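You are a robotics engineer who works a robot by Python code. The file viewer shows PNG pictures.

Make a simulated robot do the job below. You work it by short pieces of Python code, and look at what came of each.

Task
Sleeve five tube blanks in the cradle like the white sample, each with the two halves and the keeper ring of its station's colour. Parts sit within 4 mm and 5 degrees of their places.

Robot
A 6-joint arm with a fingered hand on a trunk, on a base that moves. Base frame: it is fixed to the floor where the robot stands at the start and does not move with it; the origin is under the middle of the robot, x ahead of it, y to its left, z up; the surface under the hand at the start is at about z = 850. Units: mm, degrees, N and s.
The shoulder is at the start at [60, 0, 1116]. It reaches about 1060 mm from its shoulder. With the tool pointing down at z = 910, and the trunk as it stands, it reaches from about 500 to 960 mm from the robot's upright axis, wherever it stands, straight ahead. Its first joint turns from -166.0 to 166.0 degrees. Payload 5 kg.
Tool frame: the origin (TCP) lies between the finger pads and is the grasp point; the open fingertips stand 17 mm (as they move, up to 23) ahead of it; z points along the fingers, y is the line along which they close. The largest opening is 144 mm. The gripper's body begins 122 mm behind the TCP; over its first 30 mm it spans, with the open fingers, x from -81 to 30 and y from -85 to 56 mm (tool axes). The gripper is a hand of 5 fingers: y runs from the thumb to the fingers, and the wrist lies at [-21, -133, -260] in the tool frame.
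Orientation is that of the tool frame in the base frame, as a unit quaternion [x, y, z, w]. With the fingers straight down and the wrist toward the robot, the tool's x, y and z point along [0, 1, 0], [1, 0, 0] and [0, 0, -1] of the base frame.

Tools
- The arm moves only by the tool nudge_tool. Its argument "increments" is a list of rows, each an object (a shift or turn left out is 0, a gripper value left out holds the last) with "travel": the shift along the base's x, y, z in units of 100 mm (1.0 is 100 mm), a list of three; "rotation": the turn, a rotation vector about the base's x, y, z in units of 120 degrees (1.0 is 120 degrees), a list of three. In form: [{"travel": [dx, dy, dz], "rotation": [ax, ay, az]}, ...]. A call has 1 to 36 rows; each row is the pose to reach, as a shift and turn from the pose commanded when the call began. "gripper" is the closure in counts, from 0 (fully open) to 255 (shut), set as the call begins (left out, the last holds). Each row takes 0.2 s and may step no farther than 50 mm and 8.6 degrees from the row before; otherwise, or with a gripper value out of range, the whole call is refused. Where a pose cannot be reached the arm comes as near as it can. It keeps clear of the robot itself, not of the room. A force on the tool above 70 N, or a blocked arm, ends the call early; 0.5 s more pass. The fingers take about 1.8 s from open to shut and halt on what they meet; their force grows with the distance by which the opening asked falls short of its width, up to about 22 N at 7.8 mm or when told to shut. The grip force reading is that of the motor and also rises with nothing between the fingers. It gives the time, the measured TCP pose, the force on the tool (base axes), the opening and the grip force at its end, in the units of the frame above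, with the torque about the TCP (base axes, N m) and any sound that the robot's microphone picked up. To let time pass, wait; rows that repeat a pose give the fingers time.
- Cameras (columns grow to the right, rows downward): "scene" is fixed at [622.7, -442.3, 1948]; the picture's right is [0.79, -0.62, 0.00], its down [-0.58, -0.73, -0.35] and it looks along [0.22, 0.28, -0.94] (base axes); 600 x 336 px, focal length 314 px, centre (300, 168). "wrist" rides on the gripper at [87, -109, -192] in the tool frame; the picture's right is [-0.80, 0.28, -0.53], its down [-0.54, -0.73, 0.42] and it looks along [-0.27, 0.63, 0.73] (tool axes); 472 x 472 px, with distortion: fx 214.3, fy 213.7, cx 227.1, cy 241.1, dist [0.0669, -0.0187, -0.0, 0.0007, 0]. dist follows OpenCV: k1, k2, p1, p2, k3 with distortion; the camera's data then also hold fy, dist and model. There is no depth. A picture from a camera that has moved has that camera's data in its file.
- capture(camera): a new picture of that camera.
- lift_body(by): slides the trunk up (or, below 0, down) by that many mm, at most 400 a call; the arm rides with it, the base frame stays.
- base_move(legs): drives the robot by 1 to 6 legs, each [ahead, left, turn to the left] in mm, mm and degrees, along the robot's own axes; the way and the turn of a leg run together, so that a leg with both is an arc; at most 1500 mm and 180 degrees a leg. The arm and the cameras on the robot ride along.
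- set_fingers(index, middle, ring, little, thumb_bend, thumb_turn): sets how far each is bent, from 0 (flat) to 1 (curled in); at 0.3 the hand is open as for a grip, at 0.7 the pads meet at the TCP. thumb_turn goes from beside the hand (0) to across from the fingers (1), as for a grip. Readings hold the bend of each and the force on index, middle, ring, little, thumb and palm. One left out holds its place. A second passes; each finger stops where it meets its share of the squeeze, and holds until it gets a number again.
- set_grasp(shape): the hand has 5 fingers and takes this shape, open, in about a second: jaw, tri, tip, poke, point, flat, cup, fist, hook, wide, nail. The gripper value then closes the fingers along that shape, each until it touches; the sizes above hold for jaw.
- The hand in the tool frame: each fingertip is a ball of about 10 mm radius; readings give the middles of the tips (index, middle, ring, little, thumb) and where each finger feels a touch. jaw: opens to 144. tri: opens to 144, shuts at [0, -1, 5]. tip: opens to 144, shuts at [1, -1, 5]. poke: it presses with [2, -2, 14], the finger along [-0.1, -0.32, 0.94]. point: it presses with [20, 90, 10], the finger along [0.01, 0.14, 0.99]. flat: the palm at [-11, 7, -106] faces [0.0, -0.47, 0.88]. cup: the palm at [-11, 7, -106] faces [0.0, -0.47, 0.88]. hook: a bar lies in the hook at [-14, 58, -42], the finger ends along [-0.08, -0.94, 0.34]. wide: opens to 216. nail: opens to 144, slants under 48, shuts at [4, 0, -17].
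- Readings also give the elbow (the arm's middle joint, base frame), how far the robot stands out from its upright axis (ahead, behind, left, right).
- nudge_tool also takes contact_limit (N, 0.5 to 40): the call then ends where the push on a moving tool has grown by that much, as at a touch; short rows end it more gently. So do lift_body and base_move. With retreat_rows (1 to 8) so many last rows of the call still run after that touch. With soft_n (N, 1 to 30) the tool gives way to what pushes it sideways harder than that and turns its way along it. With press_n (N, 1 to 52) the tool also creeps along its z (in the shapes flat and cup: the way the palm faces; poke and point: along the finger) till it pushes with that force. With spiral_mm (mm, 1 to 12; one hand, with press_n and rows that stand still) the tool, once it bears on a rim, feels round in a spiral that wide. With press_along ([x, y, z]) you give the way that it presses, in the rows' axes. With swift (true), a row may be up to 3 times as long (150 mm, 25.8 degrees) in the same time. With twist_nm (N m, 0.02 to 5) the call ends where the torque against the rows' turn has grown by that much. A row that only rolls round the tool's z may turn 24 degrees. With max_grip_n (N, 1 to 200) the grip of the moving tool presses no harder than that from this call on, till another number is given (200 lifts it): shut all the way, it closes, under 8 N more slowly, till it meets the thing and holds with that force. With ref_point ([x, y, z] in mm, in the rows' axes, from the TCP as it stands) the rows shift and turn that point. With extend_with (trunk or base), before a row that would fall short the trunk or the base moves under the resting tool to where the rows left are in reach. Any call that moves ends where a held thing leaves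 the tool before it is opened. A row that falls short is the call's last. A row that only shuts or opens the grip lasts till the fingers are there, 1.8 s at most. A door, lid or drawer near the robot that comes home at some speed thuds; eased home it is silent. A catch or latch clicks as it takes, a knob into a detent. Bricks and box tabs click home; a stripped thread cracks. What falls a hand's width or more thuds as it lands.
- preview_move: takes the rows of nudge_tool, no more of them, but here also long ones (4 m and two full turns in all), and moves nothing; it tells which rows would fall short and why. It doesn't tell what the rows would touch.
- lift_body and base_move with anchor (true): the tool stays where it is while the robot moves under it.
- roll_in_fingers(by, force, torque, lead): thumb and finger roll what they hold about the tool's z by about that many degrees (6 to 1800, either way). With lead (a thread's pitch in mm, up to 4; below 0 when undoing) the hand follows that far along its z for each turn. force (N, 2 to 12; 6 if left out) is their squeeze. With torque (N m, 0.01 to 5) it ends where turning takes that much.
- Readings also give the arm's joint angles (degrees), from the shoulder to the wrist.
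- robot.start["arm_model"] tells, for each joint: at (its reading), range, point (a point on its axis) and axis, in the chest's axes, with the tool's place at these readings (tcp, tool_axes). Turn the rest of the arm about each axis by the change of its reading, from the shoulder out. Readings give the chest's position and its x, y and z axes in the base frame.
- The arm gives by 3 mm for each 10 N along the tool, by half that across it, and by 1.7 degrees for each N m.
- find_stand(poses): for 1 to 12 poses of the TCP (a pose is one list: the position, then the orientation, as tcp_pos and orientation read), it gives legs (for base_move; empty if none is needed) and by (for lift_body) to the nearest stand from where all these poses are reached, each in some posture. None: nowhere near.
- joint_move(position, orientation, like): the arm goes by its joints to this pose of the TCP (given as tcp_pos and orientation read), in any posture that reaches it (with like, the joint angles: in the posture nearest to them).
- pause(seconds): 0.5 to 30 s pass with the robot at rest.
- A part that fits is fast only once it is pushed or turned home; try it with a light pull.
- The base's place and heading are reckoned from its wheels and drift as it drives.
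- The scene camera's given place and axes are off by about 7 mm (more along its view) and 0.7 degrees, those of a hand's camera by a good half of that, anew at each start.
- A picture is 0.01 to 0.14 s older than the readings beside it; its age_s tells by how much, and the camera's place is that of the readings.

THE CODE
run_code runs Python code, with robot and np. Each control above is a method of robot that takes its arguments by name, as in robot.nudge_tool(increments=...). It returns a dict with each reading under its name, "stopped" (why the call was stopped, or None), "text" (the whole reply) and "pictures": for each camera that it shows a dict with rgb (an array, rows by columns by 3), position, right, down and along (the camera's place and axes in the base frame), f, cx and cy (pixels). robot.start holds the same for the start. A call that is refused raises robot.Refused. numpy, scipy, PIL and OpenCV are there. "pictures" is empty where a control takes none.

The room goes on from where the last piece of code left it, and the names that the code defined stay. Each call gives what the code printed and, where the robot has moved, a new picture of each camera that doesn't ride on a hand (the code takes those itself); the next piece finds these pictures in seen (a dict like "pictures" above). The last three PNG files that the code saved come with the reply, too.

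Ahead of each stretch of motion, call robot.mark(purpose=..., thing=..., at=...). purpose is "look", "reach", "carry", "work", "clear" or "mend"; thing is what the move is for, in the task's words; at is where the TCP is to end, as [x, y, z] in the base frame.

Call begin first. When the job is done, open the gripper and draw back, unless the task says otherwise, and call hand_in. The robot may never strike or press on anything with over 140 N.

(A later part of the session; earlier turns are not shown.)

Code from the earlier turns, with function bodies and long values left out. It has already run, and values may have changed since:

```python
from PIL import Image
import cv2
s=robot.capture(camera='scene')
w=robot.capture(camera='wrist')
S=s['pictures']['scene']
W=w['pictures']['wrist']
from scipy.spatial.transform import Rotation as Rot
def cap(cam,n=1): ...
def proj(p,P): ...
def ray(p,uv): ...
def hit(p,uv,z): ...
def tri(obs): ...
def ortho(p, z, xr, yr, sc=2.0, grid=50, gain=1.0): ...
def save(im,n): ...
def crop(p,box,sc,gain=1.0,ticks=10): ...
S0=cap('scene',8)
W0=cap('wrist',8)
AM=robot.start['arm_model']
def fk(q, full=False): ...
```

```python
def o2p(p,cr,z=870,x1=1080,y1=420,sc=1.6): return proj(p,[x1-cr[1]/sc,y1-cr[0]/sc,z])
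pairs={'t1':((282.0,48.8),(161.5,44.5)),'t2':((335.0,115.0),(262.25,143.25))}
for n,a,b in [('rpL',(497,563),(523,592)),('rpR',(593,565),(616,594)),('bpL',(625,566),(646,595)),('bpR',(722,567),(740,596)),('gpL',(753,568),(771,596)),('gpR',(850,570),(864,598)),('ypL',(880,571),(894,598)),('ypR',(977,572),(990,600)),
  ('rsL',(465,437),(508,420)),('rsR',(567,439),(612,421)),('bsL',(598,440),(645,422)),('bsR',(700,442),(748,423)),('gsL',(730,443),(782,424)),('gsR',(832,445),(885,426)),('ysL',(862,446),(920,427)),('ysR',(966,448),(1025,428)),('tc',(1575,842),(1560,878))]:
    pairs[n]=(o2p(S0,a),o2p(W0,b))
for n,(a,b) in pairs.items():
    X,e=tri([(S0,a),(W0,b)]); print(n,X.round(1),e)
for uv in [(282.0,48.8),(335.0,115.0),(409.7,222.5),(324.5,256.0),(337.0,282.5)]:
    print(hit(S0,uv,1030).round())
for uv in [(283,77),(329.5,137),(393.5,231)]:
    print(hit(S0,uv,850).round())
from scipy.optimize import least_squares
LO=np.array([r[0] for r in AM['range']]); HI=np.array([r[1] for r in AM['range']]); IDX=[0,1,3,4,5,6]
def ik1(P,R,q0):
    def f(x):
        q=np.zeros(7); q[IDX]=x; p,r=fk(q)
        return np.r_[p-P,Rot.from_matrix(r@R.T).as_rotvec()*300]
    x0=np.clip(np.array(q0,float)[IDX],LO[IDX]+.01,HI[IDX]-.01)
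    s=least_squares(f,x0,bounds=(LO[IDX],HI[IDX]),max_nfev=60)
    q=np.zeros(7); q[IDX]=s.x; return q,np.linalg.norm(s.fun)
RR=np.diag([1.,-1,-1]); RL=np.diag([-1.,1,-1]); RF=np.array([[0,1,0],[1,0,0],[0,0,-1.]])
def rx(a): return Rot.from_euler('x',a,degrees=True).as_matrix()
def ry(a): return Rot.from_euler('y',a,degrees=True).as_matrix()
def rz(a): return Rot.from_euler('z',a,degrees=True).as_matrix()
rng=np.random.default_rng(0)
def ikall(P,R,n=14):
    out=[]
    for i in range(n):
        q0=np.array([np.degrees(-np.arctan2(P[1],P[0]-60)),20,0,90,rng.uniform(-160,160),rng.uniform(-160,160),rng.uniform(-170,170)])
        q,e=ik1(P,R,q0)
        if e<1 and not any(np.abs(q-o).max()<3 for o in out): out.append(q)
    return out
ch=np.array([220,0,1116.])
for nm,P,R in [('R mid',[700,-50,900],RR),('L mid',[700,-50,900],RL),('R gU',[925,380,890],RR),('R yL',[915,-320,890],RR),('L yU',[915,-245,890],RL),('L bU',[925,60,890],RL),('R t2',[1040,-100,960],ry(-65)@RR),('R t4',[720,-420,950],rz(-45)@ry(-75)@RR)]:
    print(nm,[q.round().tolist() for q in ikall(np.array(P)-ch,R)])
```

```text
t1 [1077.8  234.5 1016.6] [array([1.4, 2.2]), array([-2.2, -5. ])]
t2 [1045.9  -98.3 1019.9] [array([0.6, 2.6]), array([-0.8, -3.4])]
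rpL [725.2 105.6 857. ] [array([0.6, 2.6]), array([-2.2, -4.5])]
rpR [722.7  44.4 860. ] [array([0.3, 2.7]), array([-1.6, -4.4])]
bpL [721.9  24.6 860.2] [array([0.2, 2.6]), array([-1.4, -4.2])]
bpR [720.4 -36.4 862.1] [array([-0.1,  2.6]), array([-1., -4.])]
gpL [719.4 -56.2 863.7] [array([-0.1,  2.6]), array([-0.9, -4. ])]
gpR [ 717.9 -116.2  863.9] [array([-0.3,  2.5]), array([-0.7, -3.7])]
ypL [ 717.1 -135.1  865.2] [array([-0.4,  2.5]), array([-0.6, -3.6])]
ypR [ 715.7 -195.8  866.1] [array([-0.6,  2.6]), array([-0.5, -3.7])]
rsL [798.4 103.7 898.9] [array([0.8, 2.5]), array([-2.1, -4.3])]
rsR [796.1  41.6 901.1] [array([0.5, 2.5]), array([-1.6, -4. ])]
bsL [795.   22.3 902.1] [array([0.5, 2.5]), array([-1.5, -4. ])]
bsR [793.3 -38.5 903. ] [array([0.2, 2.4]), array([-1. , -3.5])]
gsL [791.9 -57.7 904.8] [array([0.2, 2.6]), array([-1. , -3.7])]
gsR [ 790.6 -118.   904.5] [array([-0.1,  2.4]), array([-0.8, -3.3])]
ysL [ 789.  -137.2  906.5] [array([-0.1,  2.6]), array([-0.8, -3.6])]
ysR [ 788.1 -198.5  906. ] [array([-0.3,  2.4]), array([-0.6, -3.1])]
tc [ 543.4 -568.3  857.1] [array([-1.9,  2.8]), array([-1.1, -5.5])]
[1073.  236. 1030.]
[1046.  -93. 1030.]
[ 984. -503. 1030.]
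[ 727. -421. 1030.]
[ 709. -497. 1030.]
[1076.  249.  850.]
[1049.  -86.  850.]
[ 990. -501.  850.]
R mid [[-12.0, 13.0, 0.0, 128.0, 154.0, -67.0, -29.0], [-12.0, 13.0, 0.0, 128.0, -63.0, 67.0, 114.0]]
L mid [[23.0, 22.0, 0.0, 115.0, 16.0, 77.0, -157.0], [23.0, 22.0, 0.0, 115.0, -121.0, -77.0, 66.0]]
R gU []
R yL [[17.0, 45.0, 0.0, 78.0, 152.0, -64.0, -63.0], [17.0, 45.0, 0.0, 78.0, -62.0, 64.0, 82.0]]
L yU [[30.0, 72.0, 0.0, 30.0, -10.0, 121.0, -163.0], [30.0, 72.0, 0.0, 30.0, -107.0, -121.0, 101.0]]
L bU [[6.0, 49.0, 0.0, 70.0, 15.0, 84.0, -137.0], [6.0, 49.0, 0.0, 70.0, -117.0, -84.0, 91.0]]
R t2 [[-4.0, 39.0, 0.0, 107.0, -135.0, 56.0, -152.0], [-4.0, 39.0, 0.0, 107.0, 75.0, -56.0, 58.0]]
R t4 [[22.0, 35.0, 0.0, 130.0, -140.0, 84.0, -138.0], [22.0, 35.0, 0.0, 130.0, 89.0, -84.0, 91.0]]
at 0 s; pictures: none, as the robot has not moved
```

```python
import time
def show(nm,P,R,ch,q0=None):
    P=np.array(P,float)-ch
    best=None
    for q5,q7 in [(10,-140),(-60,100),(80,-150),(-120,150),(60,-60),(140,-100)]:
        q,e=ik1(P,R,[np.degrees(-np.arctan2(P[1],P[0]-60)),30,0,90,q5,80,q7])
        if e<1 and q[5]>0: best=q;break
    if best is None: print('  ',nm,'--'); return
    pts=fk(best,True)[2]+ch
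    print('  ',nm,best[IDX].round().tolist(),'w',pts[5].round(),pts[6].round())
t=time.time()
for ch in [np.array([230,-70,1116.]),np.array([270,-70,1116.]),np.array([250,-70,1016.])]:
    print(ch)
    for nm,P,R in [('L gU',[925,380,890],RL),('L yL',[912,-320,890],RL),('R yU',[915,-245,890],RR),('R bU',[920,60,890],RR),
      ('L red',[700,65,910],RL),('L pur',[695,-255,910],RL),('L ringred',[600,65,910],RL),('L ring mid',[600,-15,910],RL),('R ring',[600,-175,910],RR),('L rack',[630,315,900],RL),('R rack',[630,315,900],RR),
      ('L t1',[1077,235,940],rz(10)@ry(-65)@RL),('L t2',[1046,-95,940],rz(0)@ry(-65)@RL),('L t3',[985,-503,940],rz(-30)@ry(-65)@RL),('L t4',[727,-421,940],rz(0)@ry(-65)@RL),('L t5',[709,-497,940],rz(15)@ry(-65)@RL),
      ('L tplace',[705,65,915],ry(25)@RL),('L tplace2',[700,-255,915],ry(25)@RL)]:
        show(nm,P,R,ch)
print(time.time()-t)
save(crop(S0,(0,0,600,336),2.6,1.4,ticks=50),'a.png')
```

```text
[ 230.  -70. 1116.]
   L gU [-26.0, 62.0, 48.0, 20.0, 69.0, -101.0] w [ 946.  247. 1150.] [ 946.  289. 1094.]
   L yL [31.0, 68.0, 37.0, -8.0, 118.0, -163.0] w [ 933. -453. 1150.] [ 933. -411. 1094.]
   R yU [4.0, 39.0, 88.0, -64.0, 70.0, 93.0] w [ 894. -112. 1150.] [ 894. -154. 1094.]
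   R bU [-23.0, 48.0, 72.0, -63.0, 94.0, 98.0] w [ 899.  193. 1150.] [ 899.  151. 1094.]
   L red [-0.0, 15.0, 123.0, 31.0, 63.0, -140.0] w [ 721.  -68. 1170.] [ 721.  -26. 1114.]
   L pur [37.0, 28.0, 104.0, 4.0, 89.0, -168.0] w [ 716. -388. 1170.] [ 716. -346. 1114.]
   L ringred [-0.0, 1.0, 140.0, 35.0, 60.0, -143.0] w [ 621.  -68. 1170.] [ 621.  -26. 1114.]
   L ring mid [13.0, 3.0, 139.0, 26.0, 67.0, -153.0] w [ 621. -148. 1170.] [ 621. -106. 1114.]
   R ring [-6.0, -4.0, 147.0, -65.0, 63.0, 114.0] w [ 580.  -41. 1170.] [ 580.  -84. 1115.]
   L rack [-35.0, 17.0, 122.0, 51.0, 40.0, -116.0] w [ 651.  182. 1160.] [ 651.  224. 1104.]
   R rack [-58.0, 39.0, 87.0, -52.0, 106.0, 121.0] w [ 609.  448. 1160.] [ 609.  406. 1104.]
   L t1 [-13.0, 47.0, 88.0, 105.0, 46.0, 136.0] w [ 877.   64. 1069.] [ 919.  115. 1046.]
   L t2 [17.0, 41.0, 100.0, 86.0, 63.0, 130.0] w [ 819. -228. 1069.] [ 870. -186. 1046.]
   L t3 [45.0, 48.0, 86.0, 83.0, 60.0, 139.0] w [ 722. -505. 1069.] [ 787. -494. 1046.]
   L t4 [66.0, 38.0, 105.0, 34.0, 101.0, 110.0] w [ 500. -554. 1069.] [ 551. -512. 1046.]
   L t5 [69.0, 54.0, 74.0, 8.0, 127.0, 102.0] w [ 524. -685. 1069.] [ 562. -631. 1046.]
   L tplace [-0.0, 32.0, 102.0, 12.0, 90.0, -128.0] w [ 834.  -68. 1142.] [ 811.  -26. 1091.]
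   L tplace2 [31.0, 43.0, 82.0, -18.0, 115.0, -156.0] w [ 829. -388. 1142.] [ 806. -346. 1091.]
[ 270.  -70. 1116.]
   L gU [-27.0, 54.0, 63.0, 25.0, 62.0, -102.0] w [ 946.  247. 1150.] [ 946.  289. 1094.]
   L yL [32.0, 58.0, 54.0, -5.0, 109.0, -164.0] w [ 933. -453. 1150.] [ 933. -411. 1094.]
   R yU [4.0, 34.0, 97.0, -64.0, 66.0, 97.0] w [ 894. -112. 1150.] [ 894. -154. 1094.]
   R bU [-25.0, 42.0, 82.0, -61.0, 90.0, 103.0] w [ 899.  193. 1150.] [ 899.  151. 1094.]
   L red [-0.0, 10.0, 130.0, 33.0, 61.0, -142.0] w [ 721.  -68. 1170.] [ 721.  -26. 1114.]
   L pur [39.0, 24.0, 110.0, 3.0, 88.0, -170.0] w [ 716. -388. 1170.] [ 716. -346. 1114.]
   L ringred [-0.0, -4.0, 147.0, 35.0, 59.0, -144.0] w [ 622.  -68. 1170.] [ 622.  -26. 1114.]
   L ring mid [15.0, -3.0, 145.0, 25.0, 67.0, -154.0] w [ 621. -148. 1170.] [ 621. -106. 1114.]
   R ring --
   L rack [-38.0, 13.0, 128.0, 56.0, 37.0, -116.0] w [ 651.  182. 1160.] [ 651.  224. 1104.]
   R rack [-62.0, 36.0, 91.0, -49.0, 104.0, 125.0] w [ 609.  448. 1160.] [ 609.  406. 1104.]
   L t1 [-14.0, 42.0, 97.0, 110.0, 48.0, 129.0] w [ 877.   64. 1069.] [ 919.  115. 1046.]
   L t2 [18.0, 36.0, 108.0, 87.0, 65.0, 125.0] w [ 819. -228. 1069.] [ 870. -186. 1046.]
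   L t3 [48.0, 45.0, 92.0, 83.0, 63.0, 135.0] w [ 722. -505. 1069.] [ 787. -494. 1046.]
   L t4 [71.0, 36.0, 108.0, 30.0, 103.0, 107.0] w [ 500. -554. 1069.] [ 551. -512. 1046.]
   L t5 [72.0, 52.0, 77.0, 4.0, 129.0, 98.0] w [ 524. -685. 1069.] [ 562. -631. 1046.]
   L tplace [-0.0, 27.0, 110.0, 14.0, 86.0, -129.0] w [ 834.  -68. 1142.] [ 811.  -26. 1091.]
   L tplace2 [32.0, 38.0, 91.0, -17.0, 111.0, -157.0] w [ 829. -388. 1142.] [ 806. -346. 1091.]
[ 250.  -70. 1016.]
   L gU [-26.0, 52.0, 51.0, 16.0, 75.0, -97.0] w [ 946.  247. 1150.] [ 946.  289. 1094.]
   L yL [32.0, 58.0, 40.0, -13.0, 127.0, -166.0] w [ 933. -453. 1150.] [ 933. -411. 1094.]
   R yU [4.0, 29.0, 89.0, -63.0, 78.0, 83.0] w [ 894. -112. 1150.] [ 894. -154. 1094.]
   R bU [-24.0, 39.0, 74.0, -66.0, 104.0, 90.0] w [ 899.  193. 1150.] [ 899.  151. 1094.]
   L red [-0.0, 2.0, 122.0, 22.0, 74.0, -133.0] w [ 721.  -68. 1170.] [ 721.  -26. 1114.]
   L pur [38.0, 17.0, 103.0, -4.0, 103.0, -169.0] w [ 716. -388. 1170.] [ 716. -346. 1114.]
   L ringred [-0.0, -14.0, 139.0, 22.0, 74.0, -133.0] w [ 621.  -68. 1170.] [ 621.  -26. 1114.]
   L ring mid [14.0, -13.0, 137.0, 14.0, 84.0, -146.0] w [ 621. -148. 1170.] [ 621. -106. 1114.]
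   R ring [-6.0, -22.0, 145.0, -63.0, 80.0, 93.0] w [ 579.  -42. 1170.] [ 579.  -84. 1114.]
   L rack [-36.0, 5.0, 121.0, 35.0, 48.0, -99.0] w [ 651.  182. 1160.] [ 651.  224. 1104.]
   R rack [-60.0, 30.0, 85.0, -59.0, 120.0, 112.0] w [ 609.  448. 1160.] [ 609.  406. 1104.]
   L t1 [-13.0, 34.0, 93.0, 98.0, 42.0, 148.0] w [ 877.   64. 1069.] [ 919.  115. 1046.]
   L t2 [17.0, 28.0, 103.0, 80.0, 61.0, 142.0] w [ 819. -228. 1069.] [ 870. -186. 1046.]
   L t3 [47.0, 37.0, 89.0, 76.0, 60.0, 149.0] w [ 722. -505. 1069.] [ 787. -494. 1046.]
   L t4 [68.0, 26.0, 106.0, 28.0, 109.0, 115.0] w [ 500. -554. 1069.] [ 551. -512. 1046.]
   L t5 [71.0, 45.0, 75.0, 1.0, 138.0, 101.0] w [ 524. -685. 1069.] [ 562. -631. 1046.]
   L tplace [-0.0, 20.0, 103.0, 6.0, 100.0, -126.0] w [ 834.  -68. 1142.] [ 811.  -26. 1091.]
   L tplace2 [31.0, 33.0, 84.0, -26.0, 128.0, -161.0] w [ 829. -388. 1142.] [ 806. -346. 1091.]
4.171715021133423
at 0 s; pictures: a.png
```

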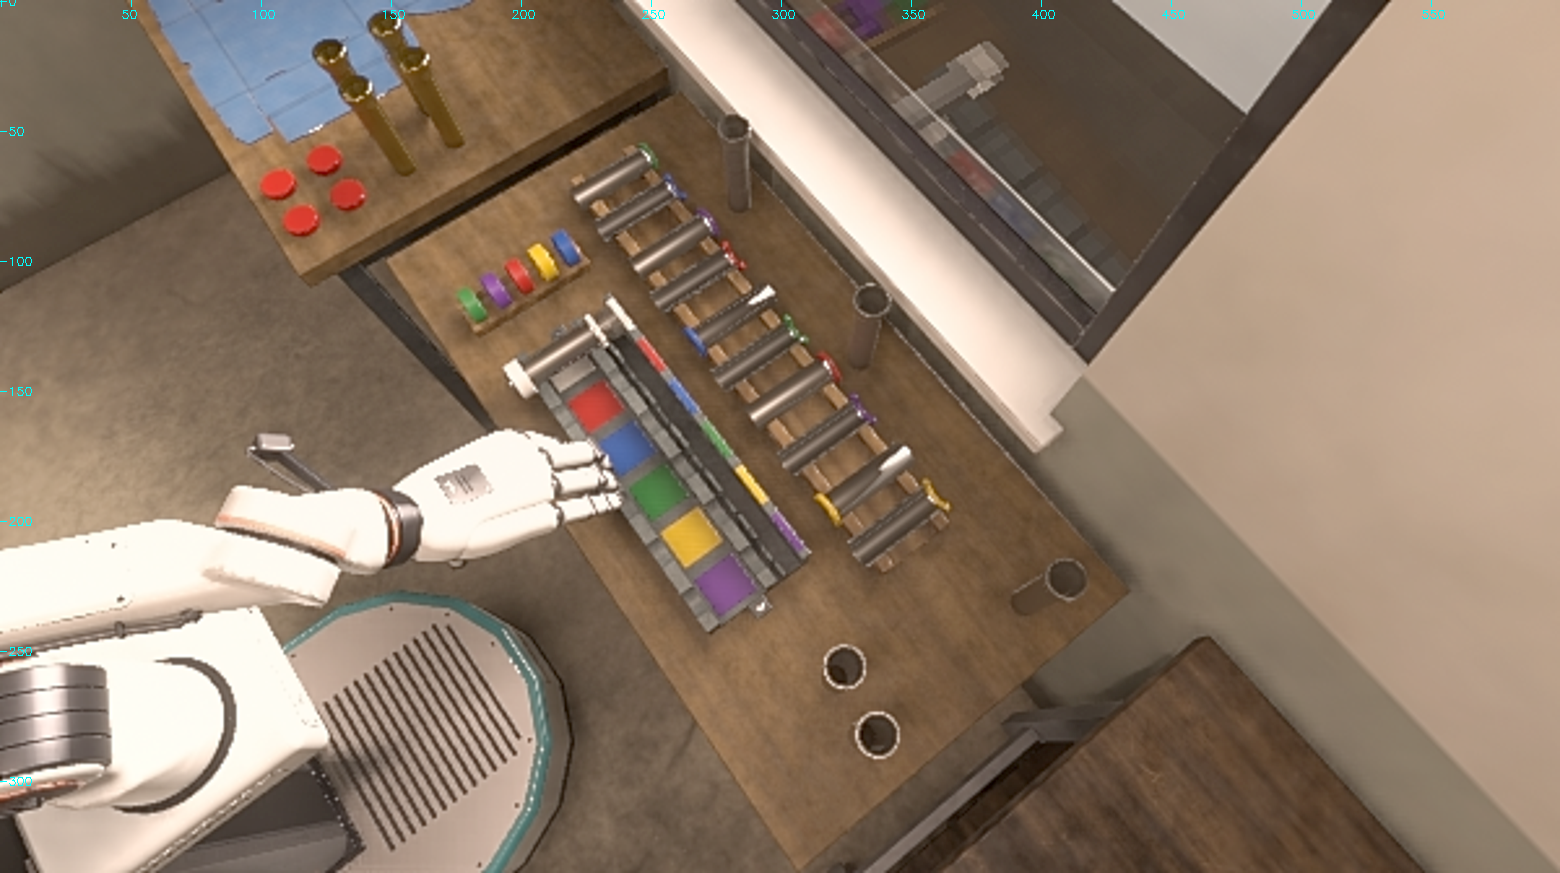

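```python
LOG=[]; PICS={'W0':W0,'S0':S0}
def st(r,full=False):
    global CUR
    CUR=r; LOG.append({k:v for k,v in r.items() if k not in('pictures',)})
    print('t',r['time_s'],'tcp',r['tcp_pos'],'q',r['orientation'],'F',r['force'],'T',r['torque'],'w',r['width'],'gf',r['gripper_force'],'stop',r['stopped'])
    print('   J',r.get('joint angles'),'ff',r.get('finger forces'),'tips',r.get('fingertips'))
    if full: print(r['text'])
    return r
W0['tcp']=np.array(robot.start['tcp_pos']); W0['quat']=np.array(robot.start['orientation'])
def wcap(name,n=4):
    r=robot.capture(camera='wrist'); p=cap('wrist',n)
    p['reply']={k:v for k,v in r.items() if k!='pictures'}
    p['tcp']=np.array(r.get('tcp_pos',CUR['tcp_pos'])); p['quat']=np.array(r.get('orientation',CUR['orientation'])); p['tips']=r.get('fingertips',CUR.get('fingertips'))
    PICS[name]=p; return p
robot.mark(purpose='reach',thing='lower halves on the rack',at=[786,-169,1100])
r=st(robot.base_move(legs=[[243,-69,0]]),True)
W1=wcap('W1',6); S1=cap('scene',6); PICS['S1']=S1
print(W1['reply'])
save(crop(W1,(0,0,472,472),3,1.2,ticks=20),'a.png')
save(ortho(W1,880,(550,1150),(-560,440),1.6,gain=1.3),'b.png')
```

```text
t 1.9 tcp [785.7, -164.5, 1099.3] q [0.705, 0.709, 0.0, 0.0] F [0.2, 0.4, -0.1] T [0.02, -0.05, 0.0] w 144.0 gf 0.1 stop None
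   J [19.0, -10.3, 0.0, 121.3, 9.3, 40.9, -42.4] ff [0.1, 0.0, 0.1, 0.0, 0.1, 0.0] tips [[8.9, 81.4, 4.9], [-15.7, 81.7, 6.8], [-38.8, 82.8, -0.3], [-60.3, 79.8, -26.0], [-0.6, -83.0, 2.7]]
time_s: 1.9
tcp_pos: [785.7, -164.5, 1099.3]
orientation: [0.705, 0.709, 0.0, 0.0]
force: [0.2, 0.4, -0.1]
torque: [0.02, -0.05, 0.0]
width: 144.0
gripper_force: 0.1
shape: jaw
bend: [0.3, 0.3, 0.3, 0.3, 0.3, 0.97]
finger forces: [0.1, 0.0, 0.1, 0.0, 0.1, 0.0]
fingertips: [[8.9, 81.4, 4.9], [-15.7, 81.7, 6.8], [-38.8, 82.8, -0.3], [-60.3, 79.8, -26.0], [-0.6, -83.0, 2.7]]
joint angles: [19.0, -10.3, 0.0, 121.3, 9.3, 40.9, -42.4]
elbow: [274.8, -60.6, 1469.9]
trunk travel left (down, up): [-525.0, 65.0]
robot x, y, heading: [241.2, -71.4, 0.4]
stands out: [653.0, 319.0, 319.0, 319.0]
chest position: [238.9, -67.4, 1115.7]
chest axes: [[1.0, 0.0045, 0.0001], [-0.0045, 1.0, -0.0003], [-0.0001, 0.0003, 1.0]]
{'stopped': None, 'text': 'taken', 'taken': ''}
at 2 s; pictures: scene, a.png, b.png
```

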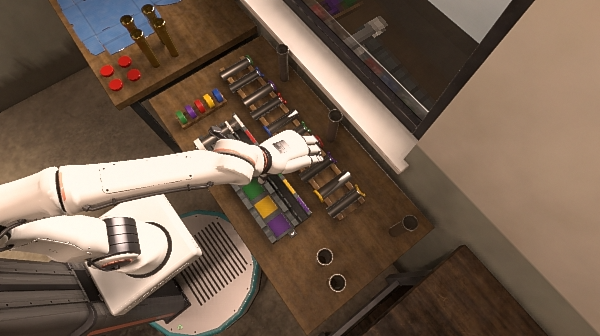

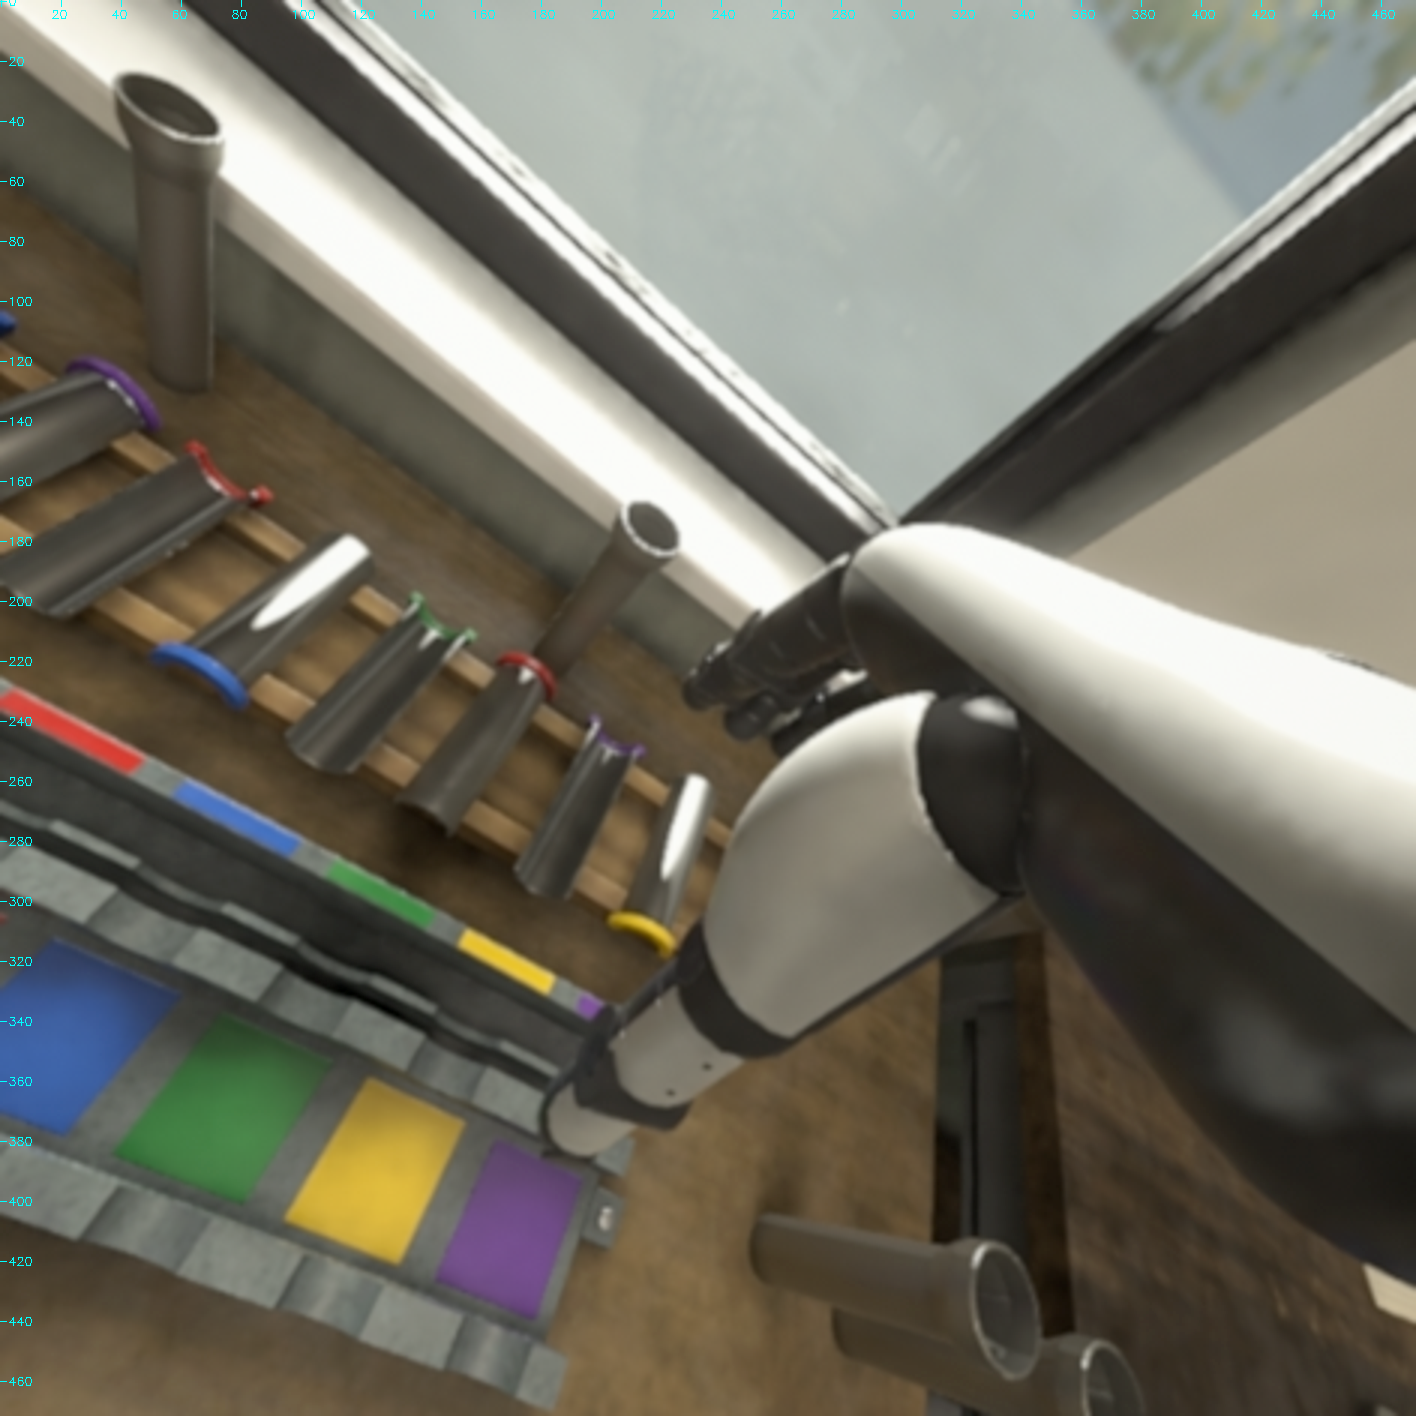

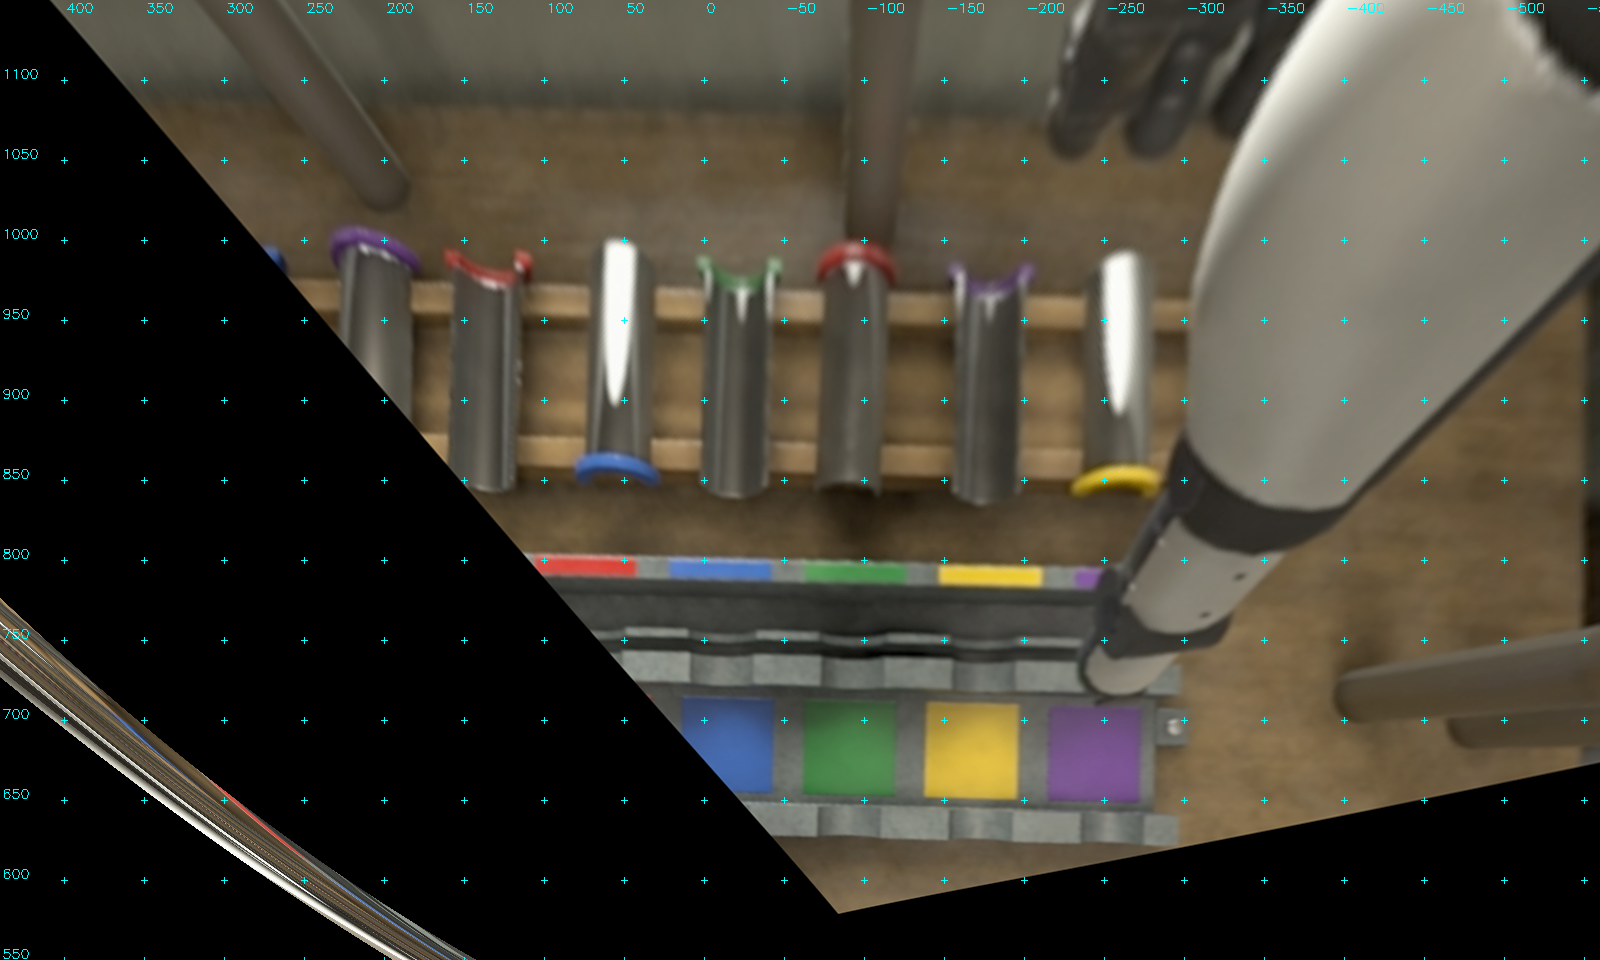

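```python
def chest():
    return np.array(CUR['chest position'],float), np.array(CUR['chest axes'],float).T
def pose(r=None):
    r=r or CUR
    return np.array(r['tcp_pos'],float),Rot.from_quat(r['orientation']).as_matrix()
def ikw(P,R,q0):
    c,A=chest(); return ik1(A.T@(np.array(P,float)-c),A.T@R,q0)
def fkw(q):
    c,A=chest(); P,R,pts=fk(q,True); return c+A@P,A@R,pts@A.T+c
print([x.round(3) for x in fkw(CUR['joint angles'])[:2]])
HP=np.array([[9,82,16],[-39,83,10],[-61,80,-17],[0,-83,13],[87,-109,-192],[-82,0,-122],[30,56,-122],[30,-85,-122]])
def sweep(q0,q1,n=10):
    for s in np.linspace(0,1,n+1):
        q=np.array(q0)*(1-s)+np.array(q1)*s; P,R,pts=fkw(q); H=P+HP@R.T
        print('%.1f'%s,P.round(),'z-axis',R[:,2].round(2),'min',H.min(0).round(),'max',H.max(0).round())
q1,e=ikw([890,-20,1010],RL,[10,40,0,90,-121,-77,66]); print(q1.round(1),e)
sweep(CUR['joint angles'],q1)
for nm,P,R in [('bL',[915,295,885],RL),('yL',[905,-335,885],RL),('gU',[915,375,885],RL),('pur',[690,-255,905],RL),('red',[700,65,905],RL),
   ('t1',[1077,235,940],rz(10)@ry(-70)@RL),('t2',[1046,-95,940],ry(-70)@RL),('t3',[985,-503,940],rz(-30)@ry(-70)@RL),('t4',[727,-421,940],ry(-70)@RL),('t5',[709,-497,940],rz(10)@ry(-70)@RL),('tp',[700,-255,915],ry(20)@RL),('ring',[600,-15,905],RL),('rrack',[630,315,900],RL)]:
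    q,e=ikw(P,R,[np.degrees(-np.arctan2(P[1]+67,P[0]-300)),40,0,90,-100,-77,40]); print(nm,q.round(),round(e,1))
```

```text
[array([ 783.989, -164.946, 1100.518]), array([[-0.005,  1.   , -0.   ],
       [ 1.   ,  0.005,  0.   ],
       [ 0.   , -0.   , -1.   ]])]
[   8.3   33.     0.    79.6 -115.   -91.6   97.2] 5.109953297411907e-13
0.0 [ 784. -165. 1101.] z-axis [-0.  0. -1.] min [ 675. -247. 1085.] max [ 867.  -78. 1293.]
0.1 [ 840. -226. 1119.] z-axis [ 0.11 -0.2  -0.97] min [ 717. -286. 1096.] max [ 923.  -97. 1275.]
0.2 [ 904. -261. 1154.] z-axis [ 0.26 -0.36 -0.9 ] min [ 757. -311. 1120.] max [ 987. -112. 1292.]
0.3 [ 969. -261. 1194.] z-axis [ 0.44 -0.42 -0.79] min [ 793. -297. 1149.] max [1050. -116. 1327.]
0.4 [1025. -226. 1226.] z-axis [ 0.61 -0.39 -0.69] min [ 820. -258. 1174.] max [1099. -111. 1352.]
0.5 [1063. -166. 1239.] z-axis [ 0.73 -0.26 -0.63] min [ 835. -211. 1184.] max [1131.  -82. 1360.]
0.6 [1075.  -95. 1224.] z-axis [ 0.77 -0.08 -0.63] min [ 838. -151. 1171.] max [1140.  -26. 1347.]
0.7 [1058.  -30. 1184.] z-axis [ 0.7   0.09 -0.71] min [ 830.  -96. 1136.] max [1119.   43. 1314.]
0.8 [1015.   10. 1126.] z-axis [ 0.52  0.19 -0.83] min [ 818.  -92. 1085.] max [1075.   91. 1262.]
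0.9 [ 955.   14. 1062.] z-axis [ 0.27  0.16 -0.95] min [ 807. -109. 1033.] max [1018.   98. 1201.]
1.0 [ 890.  -20. 1010.] z-axis [-0. -0. -1.] min [ 803. -129.  994.] max [ 972.   63. 1202.]
bL [ -19.   51.    0.   68. -119.  -65.  104.] 0.0
yL [  33.   67.    0.   39. -110. -117.   94.] 0.0
gU [ -26.   57.    0.   57. -121.  -65.  113.] 0.0
pur [  38.   27.    0.  106. -124.  -89.   63.] 0.0
red [   0.   14.    0.  125. -114.  -62.   72.] 0.0
t1 [-13.  46.   0.  92. -41. -51. -30.] 0.0
t2 [ 18.  41.   0. 103. -53. -68. -24.] 0.0
t3 [ 46.  48.   0.  89. -57. -64. -17.] 0.0
t4 [  69.   40.    0.  105.  -80. -105.  -11.] 0.0
t5 [  72.   53.    0.   80.  -79. -124.    6.] 0.0
tp [  32.   39.    0.   88. -124. -109.   92.] 0.0
ring [  14.    2.    0.  140. -118.  -67.   63.] 0.0
rrack [ -35.   16.    0.  123. -108.  -39.   84.] 0.0
at 2 s; pictures: none, as the robot has not moved
```

```python
q1,e=ikw([750,40,1050],RL,[10,40,0,90,-121,-77,66]); print(q1.round(1),e)
sweep(CUR['joint angles'],q1)
for nm,P,R in [('yL',[905,-335,885],RL),('yLup',[905,-335,960],RL),('pur',[690,-255,905],RL),('purup',[690,-255,970],RL),('yel',[690,-175,905],RL),('yelup',[690,-175,1000],RL)]:
    q,e=ikw(P,rz(-1.3)@R,[np.degrees(-np.arctan2(P[1]+67,P[0]-300)),40,0,90,10,77,-150]); print(nm,q.round(),round(e,1))
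```

```text
[   3.4    8.3    0.   108.5 -116.3  -83.9   95. ] 8.617074151079589e-13
0.0 [ 784. -165. 1101.] z-axis [-0.  0. -1.] min [ 675. -247. 1085.] max [ 867.  -78. 1293.]
0.1 [ 821. -215. 1113.] z-axis [ 0.09 -0.2  -0.98] min [ 700. -274. 1092.] max [ 905.  -88. 1272.]
0.2 [ 868. -241. 1142.] z-axis [ 0.23 -0.34 -0.91] min [ 724. -291. 1110.] max [ 952.  -94. 1280.]
0.3 [ 917. -234. 1177.] z-axis [ 0.4  -0.41 -0.82] min [ 744. -271. 1135.] max [ 998.  -92. 1312.]
0.4 [ 958. -195. 1207.] z-axis [ 0.56 -0.38 -0.73] min [ 755. -226. 1158.] max [1034.  -81. 1336.]
0.5 [ 982. -132. 1221.] z-axis [ 0.69 -0.26 -0.68] min [ 756. -177. 1169.] max [1055.  -47. 1347.]
0.6 [ 981.  -58. 1213.] z-axis [ 0.73 -0.09 -0.68] min [ 745. -114. 1162.] max [1050.   13. 1340.]
0.7 [ 951.   11. 1183.] z-axis [ 0.66  0.07 -0.75] min [ 725.  -55. 1137.] max [1016.   83. 1315.]
0.8 [ 897.   56. 1138.] z-axis [ 0.5   0.17 -0.85] min [ 700.  -41. 1099.] max [ 960.  137. 1275.]
0.9 [ 825.   67. 1089.] z-axis [ 0.26  0.15 -0.95] min [ 678.  -52. 1061.] max [ 890.  151. 1231.]
1.0 [ 750.   40. 1050.] z-axis [-0. -0. -1.] min [ 663.  -69. 1034.] max [ 832.  123. 1242.]
yL [  33.   66.    0.   41.   -7.  115. -163.] 0.0
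yLup [  33.   62.    0.   37.  -13.  126. -165.] 0.0
pur [  38.   27.    0.  106.    4.   88. -168.] 0.0
purup [  38.   21.    0.  104.   -0.   97. -168.] 0.0
yel [  31.   21.    0.  115.   11.   81. -162.] 0.0
yelup [  31.   12.    0.  111.    4.   94. -160.] 0.0
at 2 s; pictures: none, as the robot has not moved
```

```python
robot.mark(purpose='reach',thing='red lower half',at=[750,40,1050])
r=st(robot.set_grasp(shape='tri'))
print(r['bend'])
r=st(robot.joint_move(position=[750,40,1050],orientation=Rot.from_matrix(rz(-1.3)@RL).as_quat().tolist(),like=q1.tolist()))
W2=wcap('W2',6)
save(crop(W2,(0,0,472,472),3,1.2,ticks=20),'a.png')
save(ortho(W2,880,(550,1150),(-400,500),1.6,gain=1.3),'b.png')
```

```text
t 2.8 tcp [786.0, -164.7, 1099.1] q [0.706, 0.708, 0.0, 0.0] F [-0.6, 0.0, 0.2] T [-0.02, -0.01, 0.0] w 143.5 gf 0.0 stop None
   J [19.0, -10.4, 0.0, 121.5, 9.2, 40.8, -42.2] ff [0.0, 0.1, 0.0, 0.0, 0.1, 0.0] tips [[12.5, 80.6, 5.0], [-13.1, 81.7, 5.6], [-36.5, -9.5, -75.3], [-52.1, -13.3, -79.5], [-0.6, -83.0, 2.7]]
[0.3, 0.3, 0.94, 0.93, 0.31, 0.97]
t 8.5 tcp [751.6, 38.9, 1049.4] q [0.011, 1.0, 0.0, 0.0] F [1.3, -0.2, 0.2] T [0.0, -0.01, -0.03] w 143.4 gf 0.1 stop None
   J [3.4, 7.6, 0.0, 109.4, -116.4, -82.9, 95.4] ff [0.1, 0.0, 0.0, 0.0, 0.1, 0.0] tips [[12.5, 80.6, 5.0], [-13.1, 81.7, 5.6], [-34.5, -11.0, -78.8], [-51.4, -13.3, -87.0], [-0.6, -83.0, 2.7]]
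at 9 s; pictures: scene, a.png, b.png
```

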